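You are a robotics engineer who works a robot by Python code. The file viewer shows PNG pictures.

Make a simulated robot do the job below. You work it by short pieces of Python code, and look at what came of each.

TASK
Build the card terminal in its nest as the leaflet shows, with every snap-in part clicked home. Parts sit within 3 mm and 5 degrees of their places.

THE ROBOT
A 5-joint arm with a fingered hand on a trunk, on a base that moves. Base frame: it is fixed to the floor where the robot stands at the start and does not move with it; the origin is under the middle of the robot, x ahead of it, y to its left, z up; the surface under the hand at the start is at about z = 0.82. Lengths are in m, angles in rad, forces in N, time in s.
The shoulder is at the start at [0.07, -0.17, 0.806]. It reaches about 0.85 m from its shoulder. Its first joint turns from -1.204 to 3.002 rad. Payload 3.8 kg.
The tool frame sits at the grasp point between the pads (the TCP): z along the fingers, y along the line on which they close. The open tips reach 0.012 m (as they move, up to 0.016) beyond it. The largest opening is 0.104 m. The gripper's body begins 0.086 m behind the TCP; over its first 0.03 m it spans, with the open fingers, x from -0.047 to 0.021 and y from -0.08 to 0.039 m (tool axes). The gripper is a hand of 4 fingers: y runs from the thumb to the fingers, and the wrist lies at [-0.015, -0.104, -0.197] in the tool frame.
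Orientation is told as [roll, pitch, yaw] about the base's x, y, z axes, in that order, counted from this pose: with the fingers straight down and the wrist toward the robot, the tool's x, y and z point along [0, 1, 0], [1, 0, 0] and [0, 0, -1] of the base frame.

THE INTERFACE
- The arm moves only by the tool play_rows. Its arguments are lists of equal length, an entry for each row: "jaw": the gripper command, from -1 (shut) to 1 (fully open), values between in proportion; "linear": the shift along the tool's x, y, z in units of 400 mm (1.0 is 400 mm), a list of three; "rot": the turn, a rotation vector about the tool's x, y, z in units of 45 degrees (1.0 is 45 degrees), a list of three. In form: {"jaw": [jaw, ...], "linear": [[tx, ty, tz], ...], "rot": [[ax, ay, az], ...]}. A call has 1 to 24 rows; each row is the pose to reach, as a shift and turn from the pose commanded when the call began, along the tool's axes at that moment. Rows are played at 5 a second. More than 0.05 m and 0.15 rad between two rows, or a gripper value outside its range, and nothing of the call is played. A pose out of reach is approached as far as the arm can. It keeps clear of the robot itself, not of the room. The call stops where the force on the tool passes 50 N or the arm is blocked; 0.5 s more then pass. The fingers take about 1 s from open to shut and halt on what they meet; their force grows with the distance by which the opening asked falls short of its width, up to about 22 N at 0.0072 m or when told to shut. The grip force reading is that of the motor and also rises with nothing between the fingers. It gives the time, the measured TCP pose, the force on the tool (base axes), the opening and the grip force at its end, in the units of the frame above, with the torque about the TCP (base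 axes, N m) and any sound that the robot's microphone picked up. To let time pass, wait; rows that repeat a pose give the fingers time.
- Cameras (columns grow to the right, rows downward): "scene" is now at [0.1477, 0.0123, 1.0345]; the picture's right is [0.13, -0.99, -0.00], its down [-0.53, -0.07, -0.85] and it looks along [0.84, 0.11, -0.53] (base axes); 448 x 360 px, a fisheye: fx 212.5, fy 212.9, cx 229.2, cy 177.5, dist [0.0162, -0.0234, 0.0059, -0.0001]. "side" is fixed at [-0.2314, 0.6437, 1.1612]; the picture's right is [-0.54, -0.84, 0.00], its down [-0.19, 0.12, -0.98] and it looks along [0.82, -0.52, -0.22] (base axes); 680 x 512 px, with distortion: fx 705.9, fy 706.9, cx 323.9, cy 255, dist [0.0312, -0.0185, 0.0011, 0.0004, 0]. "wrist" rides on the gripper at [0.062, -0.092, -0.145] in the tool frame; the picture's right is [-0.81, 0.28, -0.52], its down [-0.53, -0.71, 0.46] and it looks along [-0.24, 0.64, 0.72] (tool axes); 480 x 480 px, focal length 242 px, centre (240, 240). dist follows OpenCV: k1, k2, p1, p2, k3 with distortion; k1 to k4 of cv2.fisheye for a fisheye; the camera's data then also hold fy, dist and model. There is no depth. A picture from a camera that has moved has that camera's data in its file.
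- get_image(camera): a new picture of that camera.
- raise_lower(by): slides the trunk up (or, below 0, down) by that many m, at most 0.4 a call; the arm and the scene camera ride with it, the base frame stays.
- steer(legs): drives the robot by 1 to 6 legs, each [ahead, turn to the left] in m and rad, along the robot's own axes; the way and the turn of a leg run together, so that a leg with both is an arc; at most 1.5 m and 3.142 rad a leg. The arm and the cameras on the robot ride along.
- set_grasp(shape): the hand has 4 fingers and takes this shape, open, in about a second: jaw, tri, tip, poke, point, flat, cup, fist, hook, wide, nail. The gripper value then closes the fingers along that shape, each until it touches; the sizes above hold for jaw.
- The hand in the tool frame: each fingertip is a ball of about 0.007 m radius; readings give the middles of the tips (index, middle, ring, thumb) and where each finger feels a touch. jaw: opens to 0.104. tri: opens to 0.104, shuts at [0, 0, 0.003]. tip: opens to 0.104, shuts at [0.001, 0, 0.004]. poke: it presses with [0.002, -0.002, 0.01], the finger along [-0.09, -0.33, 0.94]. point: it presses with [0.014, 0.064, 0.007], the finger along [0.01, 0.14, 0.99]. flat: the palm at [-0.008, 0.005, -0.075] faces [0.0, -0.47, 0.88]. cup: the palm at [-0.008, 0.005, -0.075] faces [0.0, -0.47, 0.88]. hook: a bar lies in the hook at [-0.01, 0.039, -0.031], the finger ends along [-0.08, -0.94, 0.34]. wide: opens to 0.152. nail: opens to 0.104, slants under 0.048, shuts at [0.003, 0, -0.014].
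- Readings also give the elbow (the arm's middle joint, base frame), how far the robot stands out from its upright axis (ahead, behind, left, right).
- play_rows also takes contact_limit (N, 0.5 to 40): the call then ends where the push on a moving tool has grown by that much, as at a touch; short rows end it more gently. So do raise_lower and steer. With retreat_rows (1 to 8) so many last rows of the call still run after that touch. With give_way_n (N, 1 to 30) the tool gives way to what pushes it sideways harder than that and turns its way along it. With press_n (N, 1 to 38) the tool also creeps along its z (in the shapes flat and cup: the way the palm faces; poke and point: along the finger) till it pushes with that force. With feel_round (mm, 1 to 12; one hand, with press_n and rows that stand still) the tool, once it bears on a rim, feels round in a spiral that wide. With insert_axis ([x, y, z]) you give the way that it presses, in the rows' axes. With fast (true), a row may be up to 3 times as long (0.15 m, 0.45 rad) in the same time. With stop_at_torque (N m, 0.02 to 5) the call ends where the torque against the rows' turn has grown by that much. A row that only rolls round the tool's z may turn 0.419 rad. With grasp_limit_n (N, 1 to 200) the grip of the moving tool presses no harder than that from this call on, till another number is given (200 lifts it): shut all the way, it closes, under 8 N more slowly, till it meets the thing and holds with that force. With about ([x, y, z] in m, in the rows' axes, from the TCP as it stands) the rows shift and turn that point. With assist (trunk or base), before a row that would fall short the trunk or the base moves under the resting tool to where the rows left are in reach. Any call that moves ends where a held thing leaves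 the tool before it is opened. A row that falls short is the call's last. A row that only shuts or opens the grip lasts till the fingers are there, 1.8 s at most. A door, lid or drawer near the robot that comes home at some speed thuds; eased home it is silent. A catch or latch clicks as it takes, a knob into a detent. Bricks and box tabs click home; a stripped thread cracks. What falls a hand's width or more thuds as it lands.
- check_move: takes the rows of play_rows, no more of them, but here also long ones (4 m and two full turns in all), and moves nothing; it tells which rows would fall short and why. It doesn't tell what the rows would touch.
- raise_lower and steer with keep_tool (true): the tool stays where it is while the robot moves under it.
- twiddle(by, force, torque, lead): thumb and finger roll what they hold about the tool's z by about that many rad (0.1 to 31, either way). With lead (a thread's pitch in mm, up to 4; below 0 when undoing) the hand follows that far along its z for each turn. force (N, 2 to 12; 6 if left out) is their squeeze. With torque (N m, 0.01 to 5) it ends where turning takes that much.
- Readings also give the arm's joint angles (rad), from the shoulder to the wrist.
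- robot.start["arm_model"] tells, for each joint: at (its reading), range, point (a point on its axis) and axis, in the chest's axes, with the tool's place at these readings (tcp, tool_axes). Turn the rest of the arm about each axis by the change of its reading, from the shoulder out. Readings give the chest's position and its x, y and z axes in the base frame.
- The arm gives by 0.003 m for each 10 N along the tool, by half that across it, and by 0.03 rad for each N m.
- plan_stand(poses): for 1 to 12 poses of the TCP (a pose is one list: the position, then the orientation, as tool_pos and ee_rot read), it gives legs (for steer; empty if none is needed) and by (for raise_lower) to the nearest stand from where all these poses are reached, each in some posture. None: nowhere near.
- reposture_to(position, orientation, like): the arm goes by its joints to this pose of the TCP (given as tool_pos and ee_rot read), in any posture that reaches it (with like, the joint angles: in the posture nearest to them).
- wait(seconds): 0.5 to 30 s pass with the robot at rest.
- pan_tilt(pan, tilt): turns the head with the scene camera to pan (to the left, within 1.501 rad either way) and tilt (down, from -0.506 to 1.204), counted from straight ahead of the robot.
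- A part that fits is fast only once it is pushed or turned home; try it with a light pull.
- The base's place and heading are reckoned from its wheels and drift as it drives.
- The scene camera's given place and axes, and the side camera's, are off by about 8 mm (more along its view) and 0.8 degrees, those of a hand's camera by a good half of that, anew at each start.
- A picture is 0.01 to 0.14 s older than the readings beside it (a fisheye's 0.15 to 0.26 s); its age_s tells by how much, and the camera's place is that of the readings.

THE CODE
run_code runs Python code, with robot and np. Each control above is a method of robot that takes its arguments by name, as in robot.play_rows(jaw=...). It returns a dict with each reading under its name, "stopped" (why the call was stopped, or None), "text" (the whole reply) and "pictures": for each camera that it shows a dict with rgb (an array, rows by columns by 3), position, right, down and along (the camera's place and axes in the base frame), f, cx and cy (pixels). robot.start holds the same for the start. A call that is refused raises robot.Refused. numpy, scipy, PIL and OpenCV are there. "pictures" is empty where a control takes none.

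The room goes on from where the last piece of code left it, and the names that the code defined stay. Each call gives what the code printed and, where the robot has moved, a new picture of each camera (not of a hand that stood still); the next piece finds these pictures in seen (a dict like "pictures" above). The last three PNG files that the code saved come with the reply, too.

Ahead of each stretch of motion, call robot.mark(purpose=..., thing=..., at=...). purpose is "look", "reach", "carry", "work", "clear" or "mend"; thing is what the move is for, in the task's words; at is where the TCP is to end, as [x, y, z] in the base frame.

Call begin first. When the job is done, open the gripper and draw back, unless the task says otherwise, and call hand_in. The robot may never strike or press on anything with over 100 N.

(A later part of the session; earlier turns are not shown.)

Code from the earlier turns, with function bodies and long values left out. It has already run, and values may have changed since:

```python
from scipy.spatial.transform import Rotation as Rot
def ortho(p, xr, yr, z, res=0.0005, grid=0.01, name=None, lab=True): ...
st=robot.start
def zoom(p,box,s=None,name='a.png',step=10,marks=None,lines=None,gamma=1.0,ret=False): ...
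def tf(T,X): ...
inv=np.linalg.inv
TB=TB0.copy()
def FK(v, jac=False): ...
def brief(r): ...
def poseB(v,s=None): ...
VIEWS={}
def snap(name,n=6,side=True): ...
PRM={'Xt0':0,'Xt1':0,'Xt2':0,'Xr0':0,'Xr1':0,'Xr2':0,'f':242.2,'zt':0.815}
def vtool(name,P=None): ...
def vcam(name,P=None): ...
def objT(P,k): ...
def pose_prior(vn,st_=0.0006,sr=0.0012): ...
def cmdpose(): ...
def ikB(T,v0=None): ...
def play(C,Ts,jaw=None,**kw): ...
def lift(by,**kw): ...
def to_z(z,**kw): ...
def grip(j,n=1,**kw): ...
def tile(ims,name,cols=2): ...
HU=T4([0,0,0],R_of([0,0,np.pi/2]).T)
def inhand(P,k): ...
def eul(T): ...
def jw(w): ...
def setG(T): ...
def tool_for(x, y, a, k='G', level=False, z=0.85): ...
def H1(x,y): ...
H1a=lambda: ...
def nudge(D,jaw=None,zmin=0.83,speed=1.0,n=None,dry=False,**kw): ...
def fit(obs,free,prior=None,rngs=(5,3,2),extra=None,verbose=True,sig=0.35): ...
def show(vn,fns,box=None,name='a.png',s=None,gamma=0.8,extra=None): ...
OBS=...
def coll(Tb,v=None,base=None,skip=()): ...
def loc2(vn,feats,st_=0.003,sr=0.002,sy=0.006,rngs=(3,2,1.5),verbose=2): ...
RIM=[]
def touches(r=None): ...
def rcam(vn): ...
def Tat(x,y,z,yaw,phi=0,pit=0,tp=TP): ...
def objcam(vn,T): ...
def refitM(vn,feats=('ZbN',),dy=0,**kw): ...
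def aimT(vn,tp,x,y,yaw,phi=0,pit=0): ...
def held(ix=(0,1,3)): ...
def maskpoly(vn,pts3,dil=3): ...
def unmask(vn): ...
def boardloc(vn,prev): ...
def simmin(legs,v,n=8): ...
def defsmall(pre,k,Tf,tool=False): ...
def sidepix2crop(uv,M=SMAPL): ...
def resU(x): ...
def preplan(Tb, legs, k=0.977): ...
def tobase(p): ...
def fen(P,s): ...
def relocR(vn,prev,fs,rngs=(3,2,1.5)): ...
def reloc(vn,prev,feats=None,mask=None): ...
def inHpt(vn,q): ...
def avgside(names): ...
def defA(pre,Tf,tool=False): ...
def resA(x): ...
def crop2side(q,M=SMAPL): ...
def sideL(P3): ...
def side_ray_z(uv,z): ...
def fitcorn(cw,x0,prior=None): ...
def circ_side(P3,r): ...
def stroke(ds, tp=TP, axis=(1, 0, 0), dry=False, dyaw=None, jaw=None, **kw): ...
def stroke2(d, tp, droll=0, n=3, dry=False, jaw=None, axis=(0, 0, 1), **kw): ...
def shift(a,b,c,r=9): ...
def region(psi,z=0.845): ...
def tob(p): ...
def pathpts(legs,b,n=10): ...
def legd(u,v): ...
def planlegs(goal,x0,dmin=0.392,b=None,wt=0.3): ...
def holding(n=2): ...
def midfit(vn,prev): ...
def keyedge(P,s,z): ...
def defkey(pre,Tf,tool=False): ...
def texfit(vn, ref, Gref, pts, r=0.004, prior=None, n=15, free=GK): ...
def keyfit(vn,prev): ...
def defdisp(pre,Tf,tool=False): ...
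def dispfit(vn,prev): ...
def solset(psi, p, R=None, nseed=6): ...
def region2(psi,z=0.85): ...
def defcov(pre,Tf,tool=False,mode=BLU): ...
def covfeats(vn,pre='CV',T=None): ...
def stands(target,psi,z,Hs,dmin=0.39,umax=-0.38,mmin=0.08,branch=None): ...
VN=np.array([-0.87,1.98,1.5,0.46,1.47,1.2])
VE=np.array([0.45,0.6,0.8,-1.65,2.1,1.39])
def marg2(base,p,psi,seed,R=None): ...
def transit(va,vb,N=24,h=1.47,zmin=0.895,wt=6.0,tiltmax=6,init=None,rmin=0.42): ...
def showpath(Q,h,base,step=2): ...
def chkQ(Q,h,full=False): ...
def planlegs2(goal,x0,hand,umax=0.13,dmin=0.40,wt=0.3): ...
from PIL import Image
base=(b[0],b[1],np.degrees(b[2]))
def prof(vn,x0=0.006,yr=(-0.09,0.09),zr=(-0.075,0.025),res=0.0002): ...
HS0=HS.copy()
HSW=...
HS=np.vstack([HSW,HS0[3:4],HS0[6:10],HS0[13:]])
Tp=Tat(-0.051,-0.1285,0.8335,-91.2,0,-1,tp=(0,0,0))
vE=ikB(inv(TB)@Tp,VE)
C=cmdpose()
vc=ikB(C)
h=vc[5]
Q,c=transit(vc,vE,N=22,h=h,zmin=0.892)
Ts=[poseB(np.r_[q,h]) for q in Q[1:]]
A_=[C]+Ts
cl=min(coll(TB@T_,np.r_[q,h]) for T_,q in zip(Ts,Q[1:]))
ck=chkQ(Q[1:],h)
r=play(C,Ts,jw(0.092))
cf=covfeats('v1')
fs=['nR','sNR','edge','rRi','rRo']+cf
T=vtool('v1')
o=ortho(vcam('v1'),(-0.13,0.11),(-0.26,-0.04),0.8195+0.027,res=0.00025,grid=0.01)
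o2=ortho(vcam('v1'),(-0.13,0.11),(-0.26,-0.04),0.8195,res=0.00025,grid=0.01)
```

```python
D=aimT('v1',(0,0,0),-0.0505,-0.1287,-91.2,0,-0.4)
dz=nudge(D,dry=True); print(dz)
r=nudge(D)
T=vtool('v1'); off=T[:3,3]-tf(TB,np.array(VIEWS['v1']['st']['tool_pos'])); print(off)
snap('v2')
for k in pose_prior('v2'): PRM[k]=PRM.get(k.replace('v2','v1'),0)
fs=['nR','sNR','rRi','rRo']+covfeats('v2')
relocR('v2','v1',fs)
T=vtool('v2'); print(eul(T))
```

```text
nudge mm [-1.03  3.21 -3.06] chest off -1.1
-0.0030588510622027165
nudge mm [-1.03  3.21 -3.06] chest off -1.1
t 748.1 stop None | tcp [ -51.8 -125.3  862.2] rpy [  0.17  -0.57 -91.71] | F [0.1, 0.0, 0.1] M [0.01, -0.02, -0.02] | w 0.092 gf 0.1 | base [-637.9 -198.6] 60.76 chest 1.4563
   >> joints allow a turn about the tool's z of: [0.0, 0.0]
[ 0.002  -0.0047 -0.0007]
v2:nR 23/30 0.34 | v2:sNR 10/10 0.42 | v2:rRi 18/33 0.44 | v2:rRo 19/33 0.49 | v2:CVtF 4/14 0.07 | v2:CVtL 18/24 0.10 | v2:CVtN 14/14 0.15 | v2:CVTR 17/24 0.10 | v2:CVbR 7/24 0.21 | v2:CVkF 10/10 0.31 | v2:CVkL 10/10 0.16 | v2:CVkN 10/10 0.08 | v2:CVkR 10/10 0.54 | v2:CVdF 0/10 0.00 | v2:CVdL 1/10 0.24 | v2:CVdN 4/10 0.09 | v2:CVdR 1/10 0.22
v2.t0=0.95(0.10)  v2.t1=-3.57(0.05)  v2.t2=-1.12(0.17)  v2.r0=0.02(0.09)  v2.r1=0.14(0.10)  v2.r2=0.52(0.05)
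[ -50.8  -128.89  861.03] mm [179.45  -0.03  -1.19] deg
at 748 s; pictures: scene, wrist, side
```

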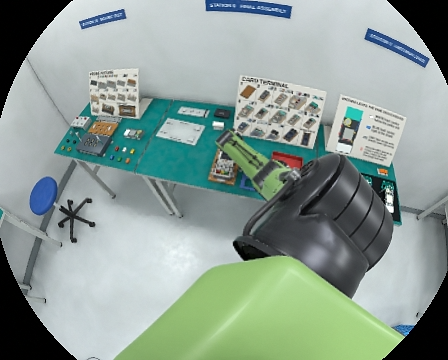

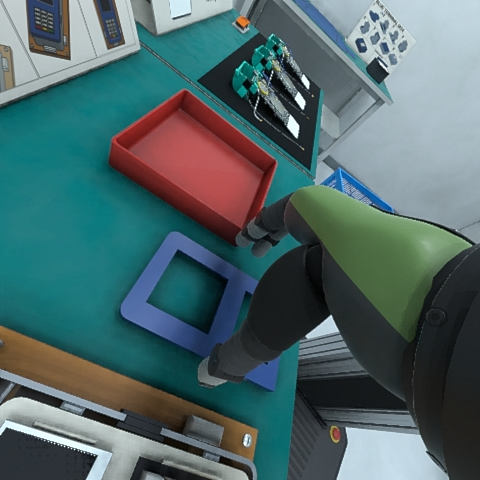

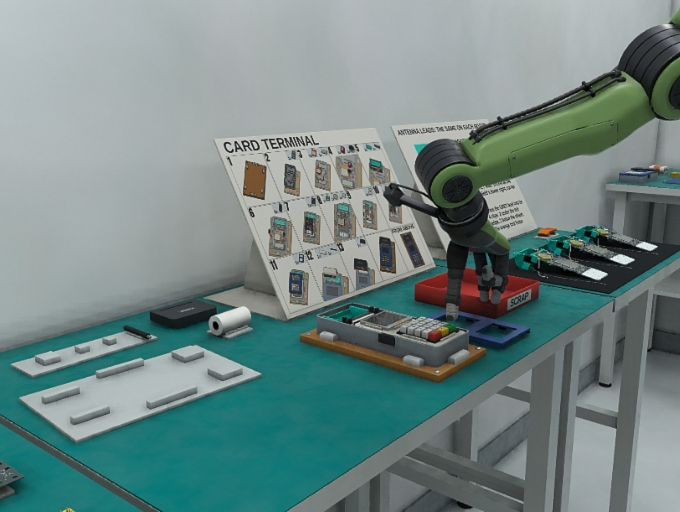

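```python
r=lift(-0.0277,contact_limit=2); print(touches())
snap('v3'); fs=['nR','sNR','rRi','rRo']+covfeats('v3'); relocR('v3','v2',fs); T=vtool('v3'); print(eul(T))
show('v3',fs,box=(60,160,320,440),name='a.png')
zoom(VIEWS['v3']['side'],(420,270,560,370),name='b.png',gamma=0.8,step=0)
```

```text
t 750.3 stop None | tcp [ -51.6 -124.5  833.7] rpy [  0.06  -0.52 -91.71] | F [0.3, 0.4, 0.5] M [-0.01, 0.0, -0.03] | w 0.092 gf 0.0 | base [-637.7 -198.6] 60.77 chest 1.4307
[None, None, None, None]
v3:nR 23/30 0.39 | v3:sNR 10/10 0.47 | v3:rRi 16/33 0.47 | v3:rRo 18/33 0.57 | v3:CVtF 7/14 0.28 | v3:CVtL 12/24 0.13 | v3:CVtN 14/14 0.21 | v3:CVTR 17/24 0.10 | v3:CVbR 5/24 0.17 | v3:CVkF 10/10 0.46 | v3:CVkL 10/10 0.23 | v3:CVkN 10/10 0.16 | v3:CVkR 10/10 0.60 | v3:CVdF 2/10 0.03 | v3:CVdL 0/10 0.00 | v3:CVdN 0/10 0.00 | v3:CVdR 3/10 0.40
v3.t0=1.21(0.08)  v3.t1=-4.63(0.05)  v3.t2=-0.84(0.14)  v3.r0=0.03(0.09)  v3.r1=0.17(0.10)  v3.r2=0.46(0.05)
[ -50.38 -129.16  832.82] mm [179.51   0.12  -1.25] deg
at 750 s; pictures: scene, wrist, side, a.png, b.png
```

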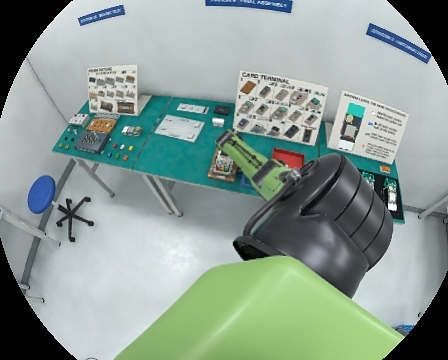

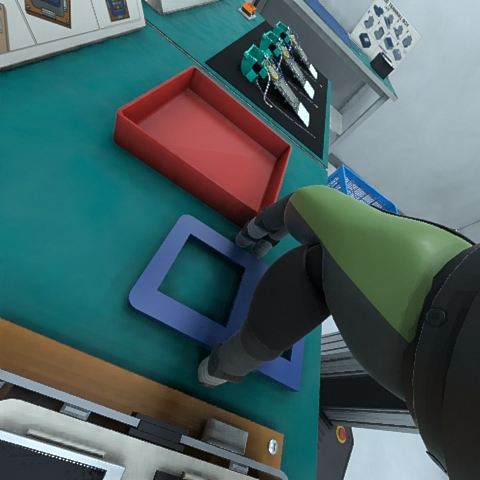

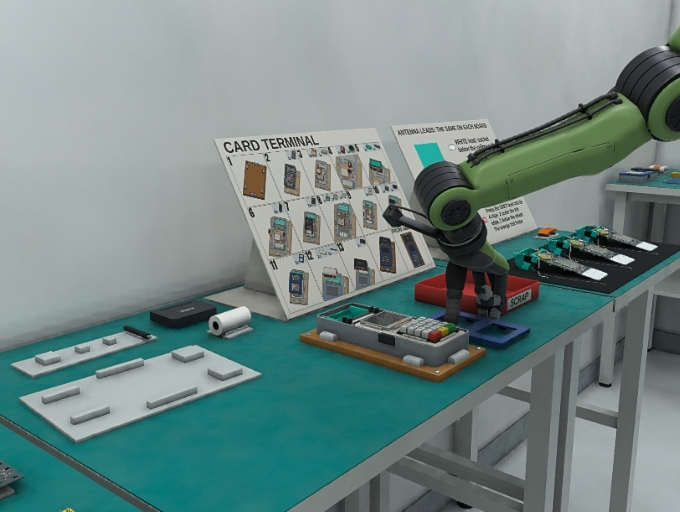

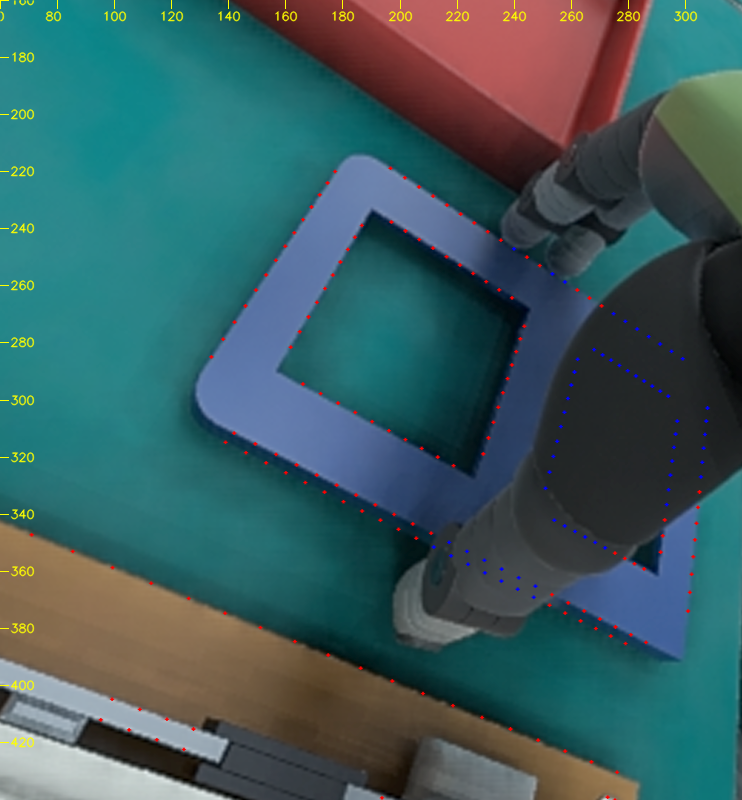

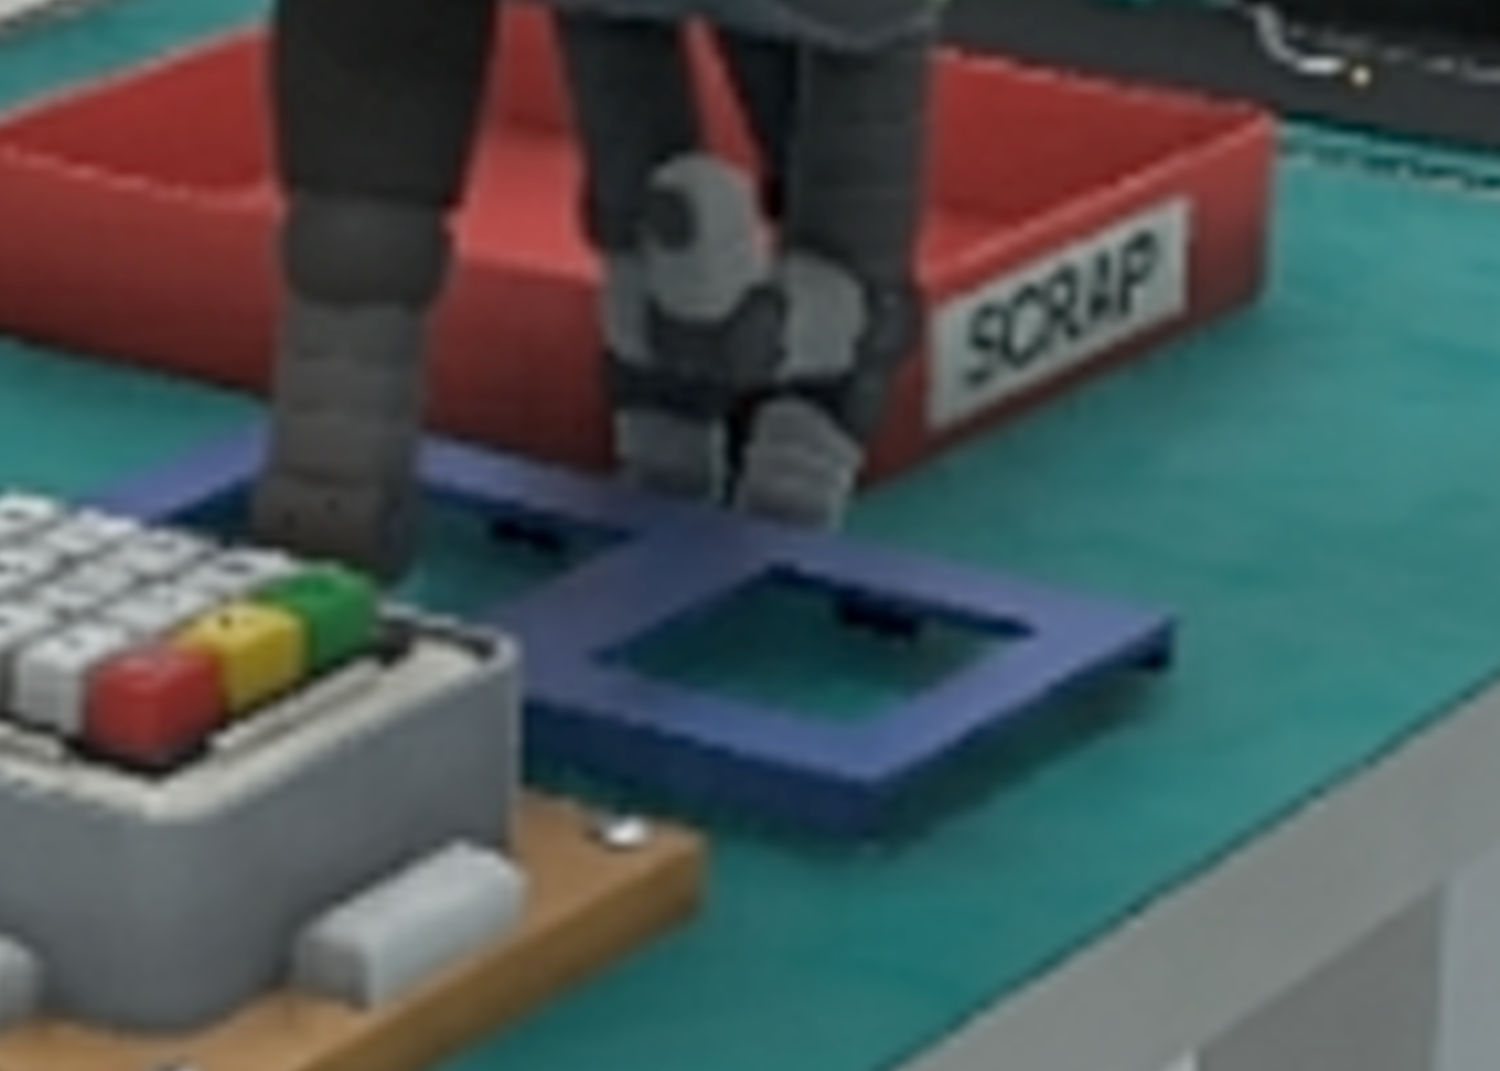

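```python
r=grip(-1,1,grasp_limit_n=5); print(touches()); print(r['text'])
snap('v4'); fs=['nR','sNR','rRi','rRo']; relocR('v4','v3',fs+covfeats('v4')); T=vtool('v4'); print(eul(T))
```

```text
t 751.6 stop None | tcp [ -51.7 -124.3  833.8] rpy [  0.06  -0.52 -91.71] | F [-0.1, 0.0, -0.9] M [0.0, -0.01, 0.0] | w 0.0802 gf 5.2 | base [-637.6 -198.5] 60.78 chest 1.4307
   >> mean force: [-0.09, 0.05, 0.15]
   >> touch: [[0.0088, 0.0432, 0.003], [-0.0087, 0.0431, 0.0037], -, [-0.0002, -0.0404, 0.0029]]
   >> joints allow a turn about the tool's z of: [0.0, 0.0]
   tips [[0.0089, 0.0479, 0.004], [-0.0087, 0.0474, 0.0041], [-0.0245, -0.0071, -0.0599], [-0.0003, -0.0472, 0.0026]]
[[0.0088, 0.0432, 0.003], [-0.0087, 0.0431, 0.0037], None, [-0.0002, -0.0404, 0.0029]]
time: 751.6
tool_pos: [0.4694, -0.0551, 0.8336]
ee_rot: [0.001, -0.009, -1.27]
ft_force: [-0.1, 0.0, -0.9]
mean force: [-0.09, 0.05, 0.15]
moment: [0.0, -0.01, 0.0]
gripper_width: 0.0802
grip_force: 5.2
shape: tri
fingertips: [[0.0089, 0.0479, 0.004], [-0.0087, 0.0474, 0.0041], [-0.0245, -0.0071, -0.0599], [-0.0003, -0.0472, 0.0026]]
touch: [[0.0088, 0.0432, 0.003], [-0.0087, 0.0431, 0.0037], -, [-0.0002, -0.0404, 0.0029]]
joint angles: [0.33, 0.454, 0.0, 0.822, 0.0, -1.695, 2.393]
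elbow: [0.2855, -0.1797, 1.1555]
joints allow a turn about the tool's z of: [0.0, 0.0]
trunk travel left (down, up): [-0.881, 0.059]
robot x, y, heading: [-0.0608, -0.3125, 1.391]
stands out: [0.492, 0.272, 0.309, 0.52]
chest position: [-0.0609, -0.3147, 1.4307]
chest axes: [[0.1793, 0.9838, 0.0], [-0.9838, 0.1793, 0.0002], [0.0002, 0.0, 1.0]]
head pan, tilt: [-0.852, 1.051]
v4:nR 23/30 0.43 | v4:sNR 10/10 0.40 | v4:rRi 17/33 0.38 | v4:rRo 18/33 0.52 | v4:CVtF 6/14 0.32 | v4:CVtL 10/24 0.18 | v4:CVtN 14/14 0.11 | v4:CVTR 16/24 0.32 | v4:CVbR 6/24 0.26 | v4:CVkF 10/10 0.29 | v4:CVkL 10/10 0.21 | v4:CVkN 10/10 0.18 | v4:CVkR 10/10 0.87 | v4:CVdF 1/10 0.29 | v4:CVdL 0/10 0.00 | v4:CVdN 0/10 0.00 | v4:CVdR 2/10 0.30
v4.t0=1.02(0.08)  v4.t1=-4.36(0.05)  v4.t2=-0.66(0.14)  v4.r0=-0.01(0.09)  v4.r1=0.12(0.10)  v4.r2=0.44(0.04)
[ -50.69 -128.64  833.1 ] mm [179.47   0.06  -1.27] deg
at 752 s; pictures: scene, wrist, side
```

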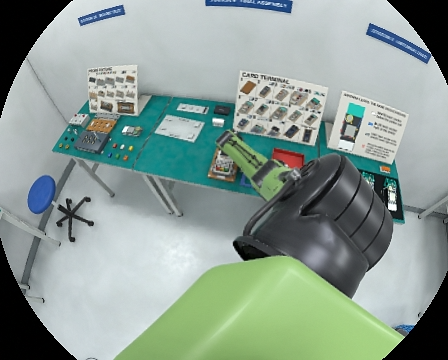

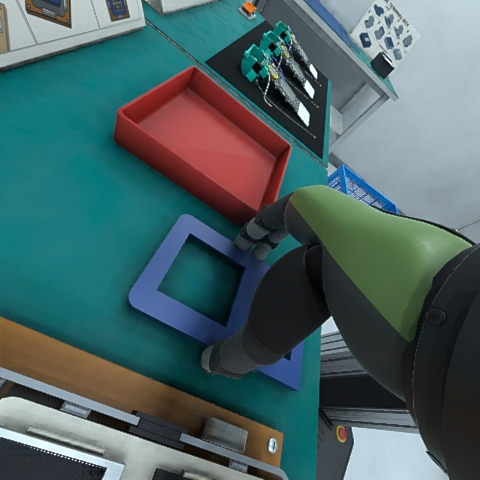

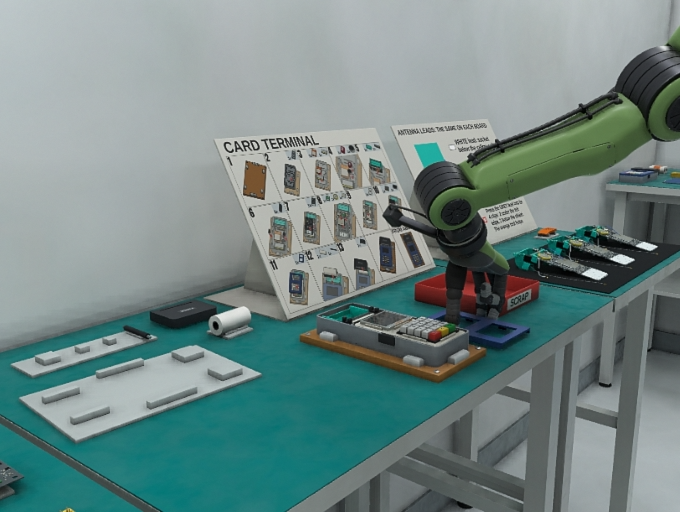

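```python
robot.mark(purpose='carry',thing='top cover',at=tobase((-0.030,0.0,0.868)))
Tg=inv(vtool('v4')@HU)@objT(PRM,'CV'); setG(Tg); print(eul(Tg))
r=lift(0.012,contact_limit=6); print(touches())
snap('v5')
defcov('GV',lambda P: inhand(P,'G'),tool=True)
def gcov(vn):
    c=objcam(vn,vtool(vn)@inhand(PRM,'G'))['position']; out=[]
    for s,o in zip('FLNR',[c[0]>0.0885,c[1]>0.0625,c[0]<-0.0885,c[1]<-0.0625]): out+=['GVT'+s,'GVb'+s] if o else ['GVt'+s]
    return out+['GV'+w+s for w in 'kd' for s in 'FLNR']
gf=gcov('v5'); GK_=['Gx','Gy','Gz','Ga','Gp','Gr']
fit([('v5',f) for f in gf],GK_,{k:(PRM[k],0.003 if k[1] in 'xyz' else 0.05) for k in GK_},rngs=(3,2,1.5))
show('v5',gf,box=(100,180,320,420),name='a.png')
zoom(VIEWS['v5']['side'],(420,270,560,370),name='b.png',gamma=0.8,step=0,s=8)
```

```text
[ 2.1   0.69 -2.93] mm [-0.53  0.06  0.03] deg
t 753.1 stop None | tcp [ -51.5 -124.8  845. ] rpy [  0.23  -0.57 -91.6 ] | F [0.4, -0.2, -0.1] M [-0.02, 0.05, 0.01] | w 0.0781 gf 4.7 | base [-637.5 -198.6] 60.78 chest 1.4376
   >> touch: [[0.0091, 0.0429, 0.002], [-0.0085, 0.0428, 0.004], -, [0.0008, -0.0414, 0.0036]]
[[0.0091, 0.0429, 0.002], [-0.0085, 0.0428, 0.004], None, [0.0008, -0.0414, 0.0036]]
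v5:GVtF 6/14 0.11 | v5:GVtL 10/24 0.14 | v5:GVtN 14/14 0.06 | v5:GVTR 15/24 0.14 | v5:GVbR 4/24 0.11 | v5:GVkF 10/10 0.63 | v5:GVkL 10/10 0.17 | v5:GVkN 10/10 0.07 | v5:GVkR 10/10 0.48 | v5:GVdF 1/10 0.30 | v5:GVdL 0/10 0.00 | v5:GVdN 0/10 0.00 | v5:GVdR 1/10 0.11
Gx=2.08(0.08)  Gy=0.70(0.17)  Gz=-2.83(0.29)  Ga=-0.04(0.15)  Gp=-1.70(0.36)  Gr=0.14(0.37)
at 753 s; pictures: scene, wrist, side, a.png, b.png
```

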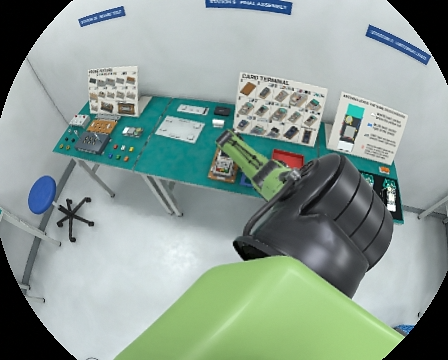

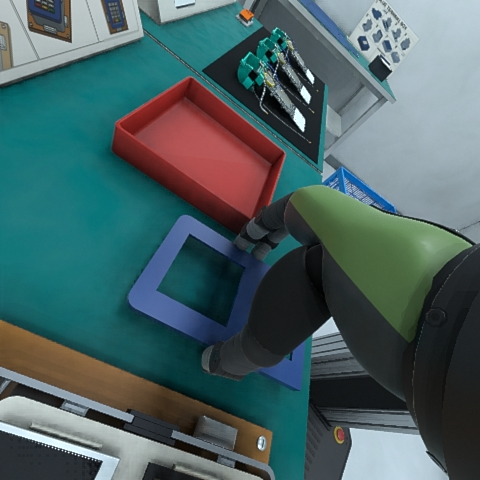

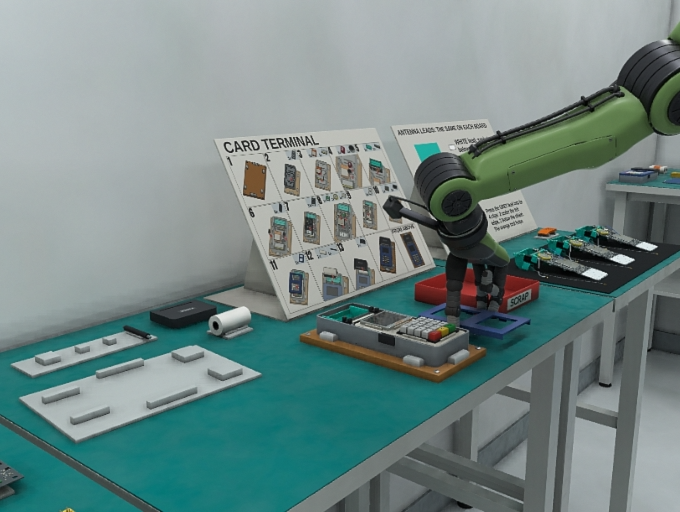

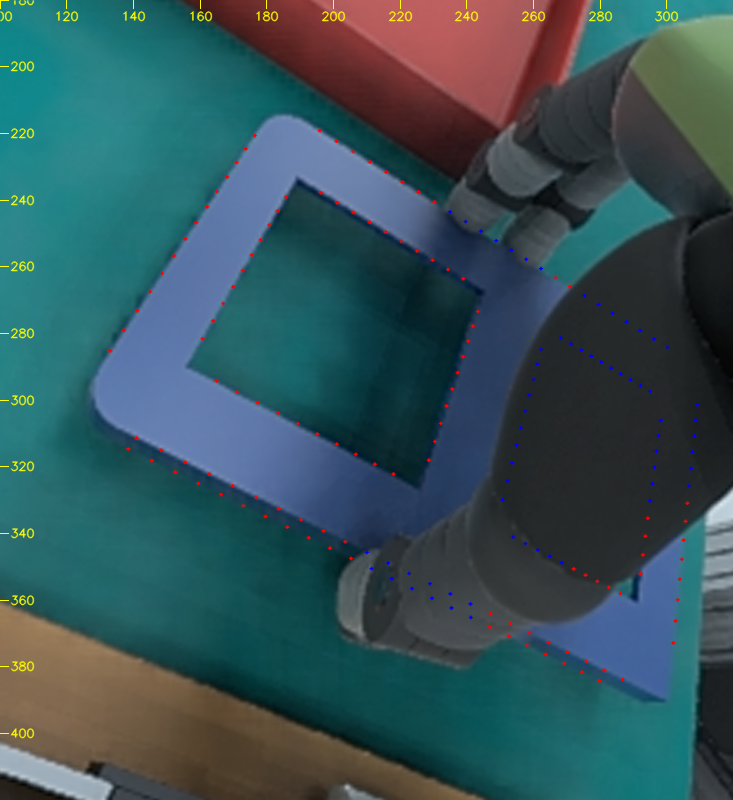

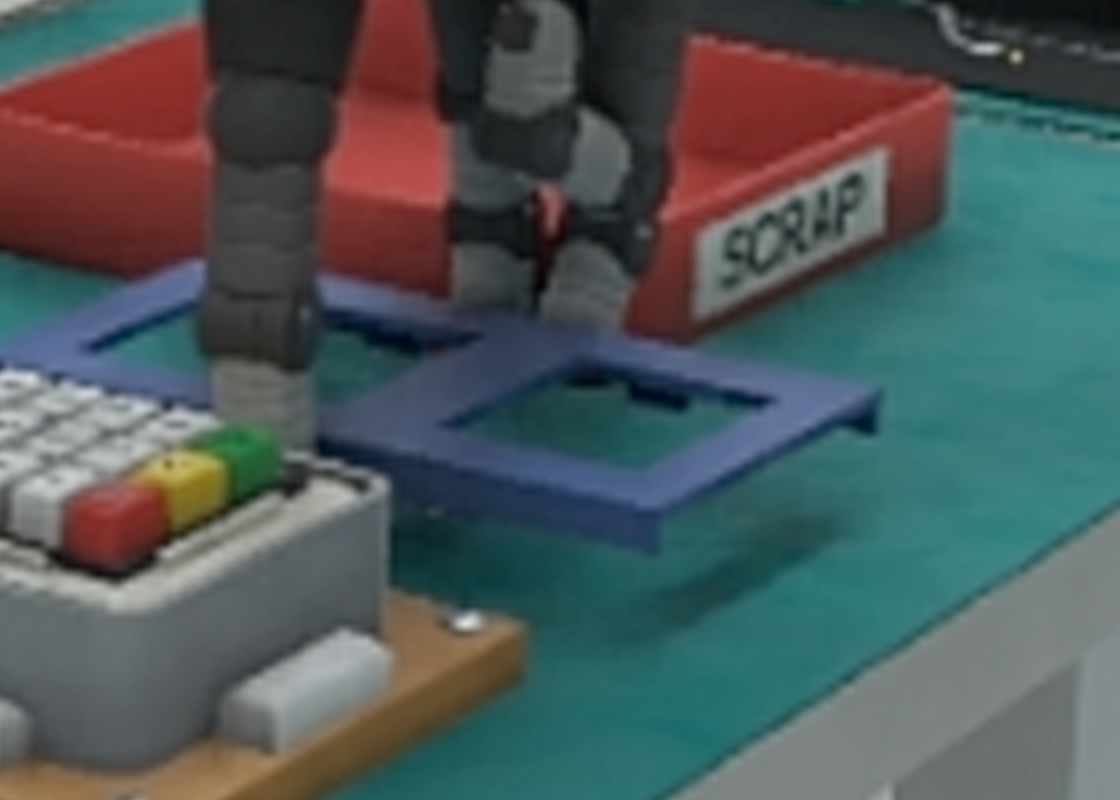

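```python
print(st['fingertips'],st['trunk travel left (down, up)'])
Gm=inhand(PRM,'G')
CS=np.c_[tf(Gm,np.array([[x,y,-0.005] for x in (-0.062,-0.02,0.02,0.062) for y in (-0.036,0,0.036)])),np.full(12,0.007)]
HS=np.vstack([HSW,HS0[3:4],HS0[6:10],HS0[13:],CS]); OBS.pop('cover',None); OBS['tray']=(0.021,-0.282,0.076,0.08,-1.7,0.027); OBS['housing']=(0,0,0.098,0.042,0,0.045)
xy=H1(-0.030,0); Tpl=tool_for(xy[0],xy[1],H1a(),level=True,z=0.87); print(eul(Tpl))
vP=ikB(inv(TB)@Tpl,VN); print(vP, inv(FK(vP,True)[2])[:5,:2].round(1))
C=cmdpose(); vc=ikB(C); print(vc)
h=1.483
Q,c=transit(vc,vP,N=30,h=h,zmin=0.895,tiltmax=5); print(c); showpath(Q,h,base,step=1)
```

```text
[[0.0089, 0.0479, 0.004], [-0.0087, 0.0474, 0.0041], [-0.0244, -0.005, -0.0637], [-0.0003, -0.0472, 0.0026]] [-0.893, 0.047]
[-32.01  -0.46 872.89] mm [-179.86   -1.7   179.6 ] deg
[-0.8533  1.9904  1.5955  0.3216  1.6138  1.2094] [[ 1.1  0.3]
 [ 2.9  0.8]
 [-1.6  3.4]
 [ 2.1 -3.3]
 [ 3.1  0.9]]
[ 0.3218  0.4547  0.8413 -1.7061  2.396   1.4417]
0.27744202090185
[ 0.32  0.45  0.84 -1.71  2.4 ] tcp [ -52. -125.  888.] psi -92 tilt 0.6 elbow [ 0.19 -0.32  1.2 ] (0.0257, 'housing', 6)
[ 0.28  0.49  0.92 -1.69  2.32] tcp [ -37. -133.  895.] psi -87 tilt 1.1 elbow [ 0.18 -0.33  1.2 ] (0.0369, 'housing', 6)
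[ 0.22  0.51  0.99 -1.66  2.25] tcp [ -32. -143.  896.] psi -81 tilt 1.2 elbow [ 0.16 -0.33  1.2 ] (0.0369, 'tray', 0)
[ 0.16  0.53  1.06 -1.62  2.18] tcp [ -29. -152.  896.] psi -75 tilt 1.2 elbow [ 0.15 -0.34  1.2 ] (0.0338, 'tray', 30)
[ 0.1   0.55  1.12 -1.58  2.11] tcp [ -27. -161.  895.] psi -69 tilt 1.1 elbow [ 0.13 -0.35  1.2 ] (0.0327, 'tray', 30)
[ 0.03  0.57  1.19 -1.53  2.04] tcp [ -26. -170.  895.] psi -62 tilt 1.1 elbow [ 0.11 -0.35  1.2 ] (0.0326, 'tray', 30)
[-0.03  0.59  1.25 -1.48  1.98] tcp [ -26. -177.  896.] psi -56 tilt 1.2 elbow [ 0.09 -0.36  1.2 ] (0.033, 'tray', 27)
[-0.1   0.61  1.31 -1.42  1.93] tcp [ -26. -184.  897.] psi -49 tilt 1.3 elbow [ 0.07 -0.36  1.2 ] (0.0347, 'tray', 27)
[-0.17  0.64  1.37 -1.36  1.87] tcp [ -26. -190.  900.] psi -43 tilt 1.5 elbow [ 0.05 -0.37  1.21] (0.0375, 'tray', 29)
[-0.24  0.67  1.43 -1.29  1.83] tcp [ -27. -196.  904.] psi -36 tilt 1.9 elbow [ 0.04 -0.38  1.22] (0.0411, 'tray', 29)
[-0.3   0.7   1.48 -1.22  1.78] tcp [ -28. -200.  908.] psi -29 tilt 2.3 elbow [ 0.02 -0.39  1.23] (0.046, 'tray', 29)
[-0.37  0.74  1.53 -1.14  1.74] tcp [ -29. -203.  915.] psi -22 tilt 2.8 elbow [ 0.01 -0.4   1.24] (0.052, 'tray', 32)
[-0.44  0.78  1.58 -1.07  1.71] tcp [ -30. -205.  922.] psi -15 tilt 3.3 elbow [-0.01 -0.41  1.25] (0.0593, 'tray', 32)
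[-0.5   0.83  1.62 -0.99  1.68] tcp [ -31. -205.  930.] psi -9 tilt 3.8 elbow [-0.01 -0.42  1.27] (0.0674, 'tray', 28)
[-0.57  0.88  1.65 -0.9   1.66] tcp [ -32. -204.  940.] psi -2 tilt 4.1 elbow [-0.02 -0.43  1.29] (0.0759, 'tray', 31)
[-0.62  0.94  1.68 -0.82  1.64] tcp [ -33. -201.  949.] psi 5 tilt 4.3 elbow [-0.02 -0.44  1.3 ] (0.085, 'tray', 31)
[-0.68  1.01  1.71 -0.74  1.63] tcp [ -33. -196.  960.] psi 12 tilt 4.4 elbow [-0.02 -0.46  1.32] (0.0953, 'tray', 31)
[-0.73  1.08  1.72 -0.66  1.62] tcp [ -33. -189.  970.] psi 19 tilt 4.3 elbow [-0.01 -0.47  1.34] (0.1058, 'tray', 28)
[-0.77  1.15  1.74 -0.58  1.61] tcp [ -34. -180.  981.] psi 26 tilt 4.0 elbow [-0.   -0.48  1.36] (0.1166, 'tray', 28)
[-0.81  1.23  1.74 -0.5   1.6 ] tcp [ -33. -169.  992.] psi 32 tilt 3.7 elbow [ 0.01 -0.49  1.38] (0.1255, 'housing', 24)
[-0.84  1.31  1.74 -0.42  1.6 ] tcp [ -33. -157. 1003.] psi 39 tilt 3.3 elbow [ 0.02 -0.5   1.4 ] (0.1308, 'housing', 24)
[-0.86  1.38  1.74 -0.35  1.6 ] tcp [ -32. -143. 1014.] psi 45 tilt 2.9 elbow [ 0.04 -0.5   1.42] (0.1379, 'housing', 24)
[-0.88  1.46  1.73 -0.27  1.59] tcp [ -31. -129. 1026.] psi 51 tilt 2.5 elbow [ 0.06 -0.51  1.44] (0.1469, 'housing', 24)
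[-0.89  1.53  1.72 -0.2   1.59] tcp [ -29. -113. 1038.] psi 56 tilt 2.1 elbow [ 0.08 -0.51  1.45] (0.1577, 'housing', 24)
[-0.89  1.61  1.71 -0.12  1.59] tcp [ -28.  -97. 1051.] psi 62 tilt 1.7 elbow [ 0.1  -0.51  1.47] (0.1704, 'housing', 24)
[-0.9   1.68  1.69 -0.05  1.59] tcp [ -27.  -80. 1065.] psi 67 tilt 1.5 elbow [ 0.12 -0.51  1.48] (0.1836, 'housing', 23)
[-0.89  1.74  1.68  0.02  1.6 ] tcp [ -26.  -64. 1080.] psi 72 tilt 1.3 elbow [ 0.13 -0.5   1.5 ] (0.198, 'housing', 23)
[-0.89  1.81  1.66  0.1   1.6 ] tcp [ -26.  -47. 1095.] psi 77 tilt 1.2 elbow [ 0.15 -0.5   1.51] (0.2138, 'housing', 23)
[-0.88  1.87  1.64  0.17  1.6 ] tcp [ -27.  -31. 1112.] psi 81 tilt 1.2 elbow [ 0.17 -0.49  1.52] (0.2305, 'housing', 22)
[-0.87  1.93  1.62  0.25  1.61] tcp [ -28.  -15. 1129.] psi 85 tilt 1.4 elbow [ 0.18 -0.49  1.54] (0.2478, 'housing', 22)
[-0.85  1.99  1.6   0.32  1.61] tcp [ -31.   -1. 1147.] psi 89 tilt 1.7 elbow [ 0.19 -0.48  1.55] (0.2663, 'housing', 24)
at 753 s; pictures: scene, wrist, side
```

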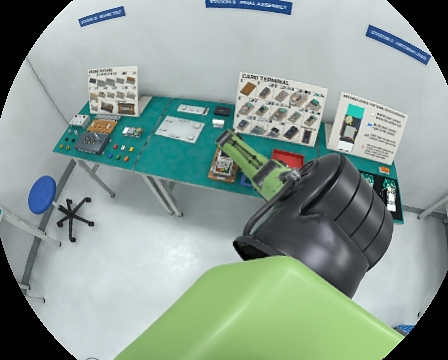

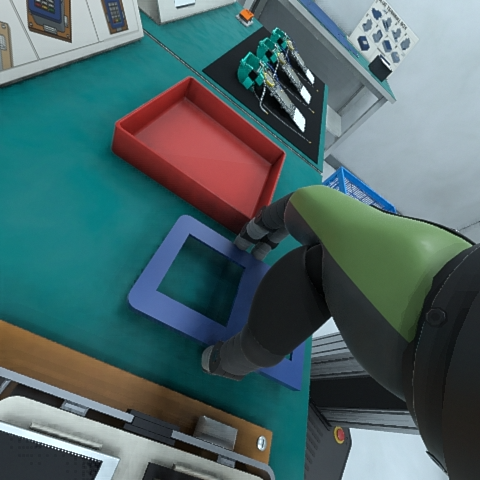

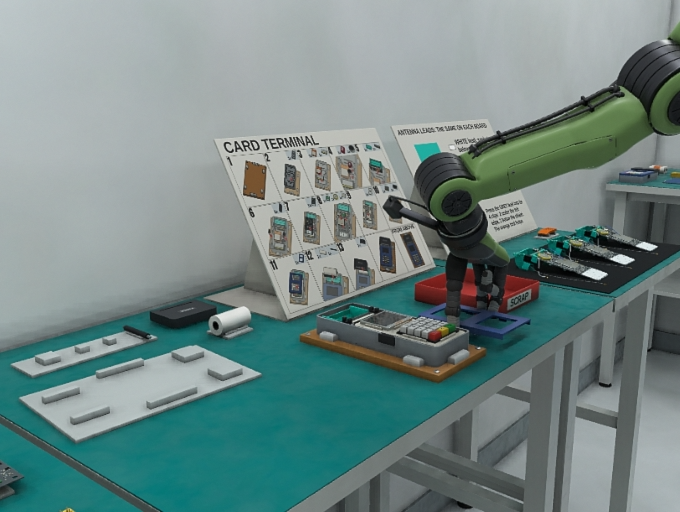

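```python
r=lift(0.038); print(touches())
assert all(t is not None for t in [touches()[0],touches()[1],touches()[3]])
C=cmdpose(); vc=ikB(C); h=vc[5]; print(vc)
Q,c=transit(vc,vP,N=24,h=h,zmin=0.892,tiltmax=5); Ts=[poseB(np.r_[q,h]) for q in Q[1:]]; A_=[C]+Ts
mp=max(np.linalg.norm(A_[i+1][:3,3]-A_[i][:3,3]) for i in range(len(Ts))); mr=max(Rot.from_matrix(A_[i][:3,:3].T@A_[i+1][:3,:3]).magnitude() for i in range(len(Ts))); print(mp,mr)
if mr>0.148:
    Q,c=transit(vc,vP,N=27,h=h,zmin=0.892,tiltmax=5); Ts=[poseB(np.r_[q,h]) for q in Q[1:]]; A_=[C]+Ts
    print(max(Rot.from_matrix(A_[i][:3,:3].T@A_[i+1][:3,:3]).magnitude() for i in range(len(Ts))))
cl=min(coll(TB@T_,np.r_[q,h]) for T_,q in zip(Ts,Q[1:])); print(cl); ck=chkQ(Q[1:25],h); print(ck)
assert cl[0]>0.012 and ck.startswith('every')
r=play(C,Ts); brief(r); print(r['joint angles'],touches())
snap('v6')
```

```text
t 754.2 stop None | tcp [ -52.3 -124.6  882.7] rpy [  0.23  -0.69 -91.6 ] | F [0.8, -0.8, -0.8] M [0.0, -0.02, 0.0] | w 0.0782 gf 5.2 | base [-637.4 -198.6] 60.79 chest 1.4748
   >> touch: [[0.009, 0.043, 0.0034], [-0.0088, 0.0436, 0.0037], -, [0.0006, -0.0412, 0.003]]
[[0.009, 0.043, 0.0034], [-0.0088, 0.0436, 0.0037], None, [0.0006, -0.0412, 0.003]]
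[ 0.3219  0.4546  0.8407 -1.7056  2.3961  1.4798]
0.02861668679991831 0.14913667142133816
0.1334523032659894
(0.0297, 'tray', 30)
every row is in reach
t 760.6 stop None | tcp [ -32.8    1.7 1140.7] rpy [ 1.55  0.11 89.86] | F [0.6, -0.2, -0.8] M [0.01, -0.05, 0.01] | w 0.0815 gf 5.0 | base [-637.4 -198. ] 60.77 chest 1.4785
   >> touch: [[0.0084, 0.0432, 0.0031], [-0.0091, 0.0428, 0.0038], -, [-0.0003, -0.0414, 0.0028]]
   >> joints allow a turn about the tool's z of: [0.0, 0.0]
[-0.853, 1.993, 0.0, 1.595, 0.0, 0.325, 1.611] [[0.0084, 0.0432, 0.0031], [-0.0091, 0.0428, 0.0038], None, [-0.0003, -0.0414, 0.0028]]
at 761 s; pictures: scene, wrist, side
```

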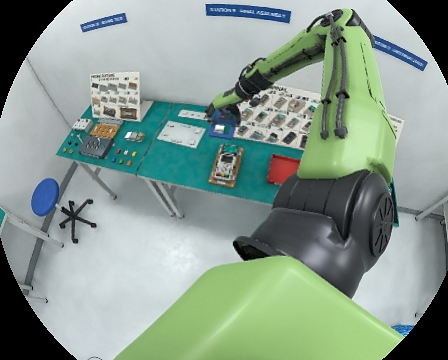

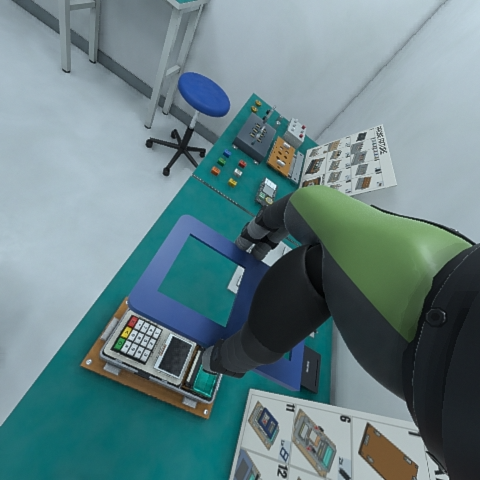

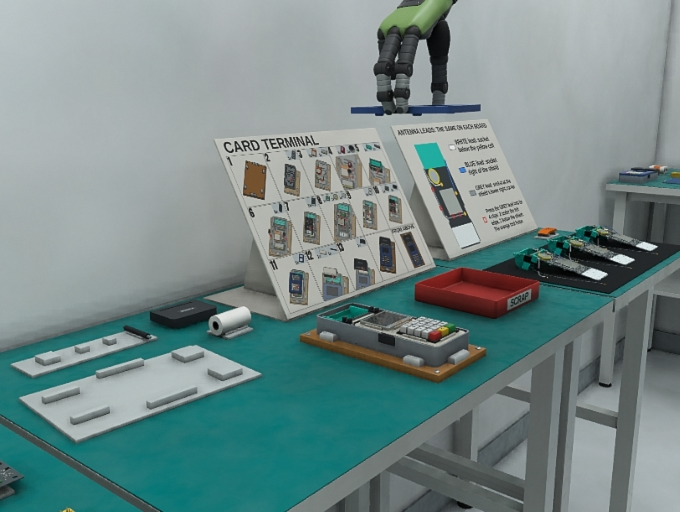

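```python
zoom(VIEWS['v6']['side'],(340,80,500,130),name='c.png',gamma=0.7,step=10,s=10)
r=to_z(0.889); print(touches())
snap('v7'); gf=gcov('v7')
fit([('v7',f) for f in gf],GK_,{k:(PRM[k],0.003 if k[1] in 'xyz' else 0.05) for k in GK_},rngs=(3,2,1.5))
show('v7',gf+RIM,box=(60,180,340,460),name='a.png')
zoom(VIEWS['v7']['side'],(300,260,500,390),name='b.png',gamma=0.8,step=0,s=7); print(RIM)
```

```text
t 763.7 stop None | tcp [-32.    0.4 890.2] rpy [ 1.78  0.17 89.52] | F [0.7, 0.2, -0.9] M [0.0, -0.01, 0.03] | w 0.0815 gf 4.5 | base [-637.4 -198. ] 60.76 chest 1.2268
   >> touch: [[0.0095, 0.0435, 0.0039], [-0.0085, 0.0433, 0.0044], -, [0.0001, -0.0409, 0.0029]]
[[0.0095, 0.0435, 0.0039], [-0.0085, 0.0433, 0.0044], None, [0.0001, -0.0409, 0.0029]]
v7:GVtF 7/14 0.22 | v7:GVtL 8/24 0.24 | v7:GVtN 13/14 0.59 | v7:GVTR 11/24 0.65 | v7:GVbR 16/24 0.51 | v7:GVkF 1/10 1.39 | v7:GVkL 8/10 0.34 | v7:GVkN 7/10 0.32 | v7:GVkR 9/10 0.73 | v7:GVdF 2/10 0.95 | v7:GVdL 0/10 0.00 | v7:GVdN 0/10 0.00 | v7:GVdR 2/10 1.16
Gx=2.61(0.12)  Gy=-1.06(0.23)  Gz=-1.25(0.43)  Ga=-0.03(0.21)  Gp=-0.15(0.53)  Gr=-1.14(0.55)
['rLi', 'rLo', 'rRi', 'rRo', 'rNi', 'rNo', 'rFi', 'rFo']
at 764 s; pictures: scene, wrist, side, c.png, a.png, b.png
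```

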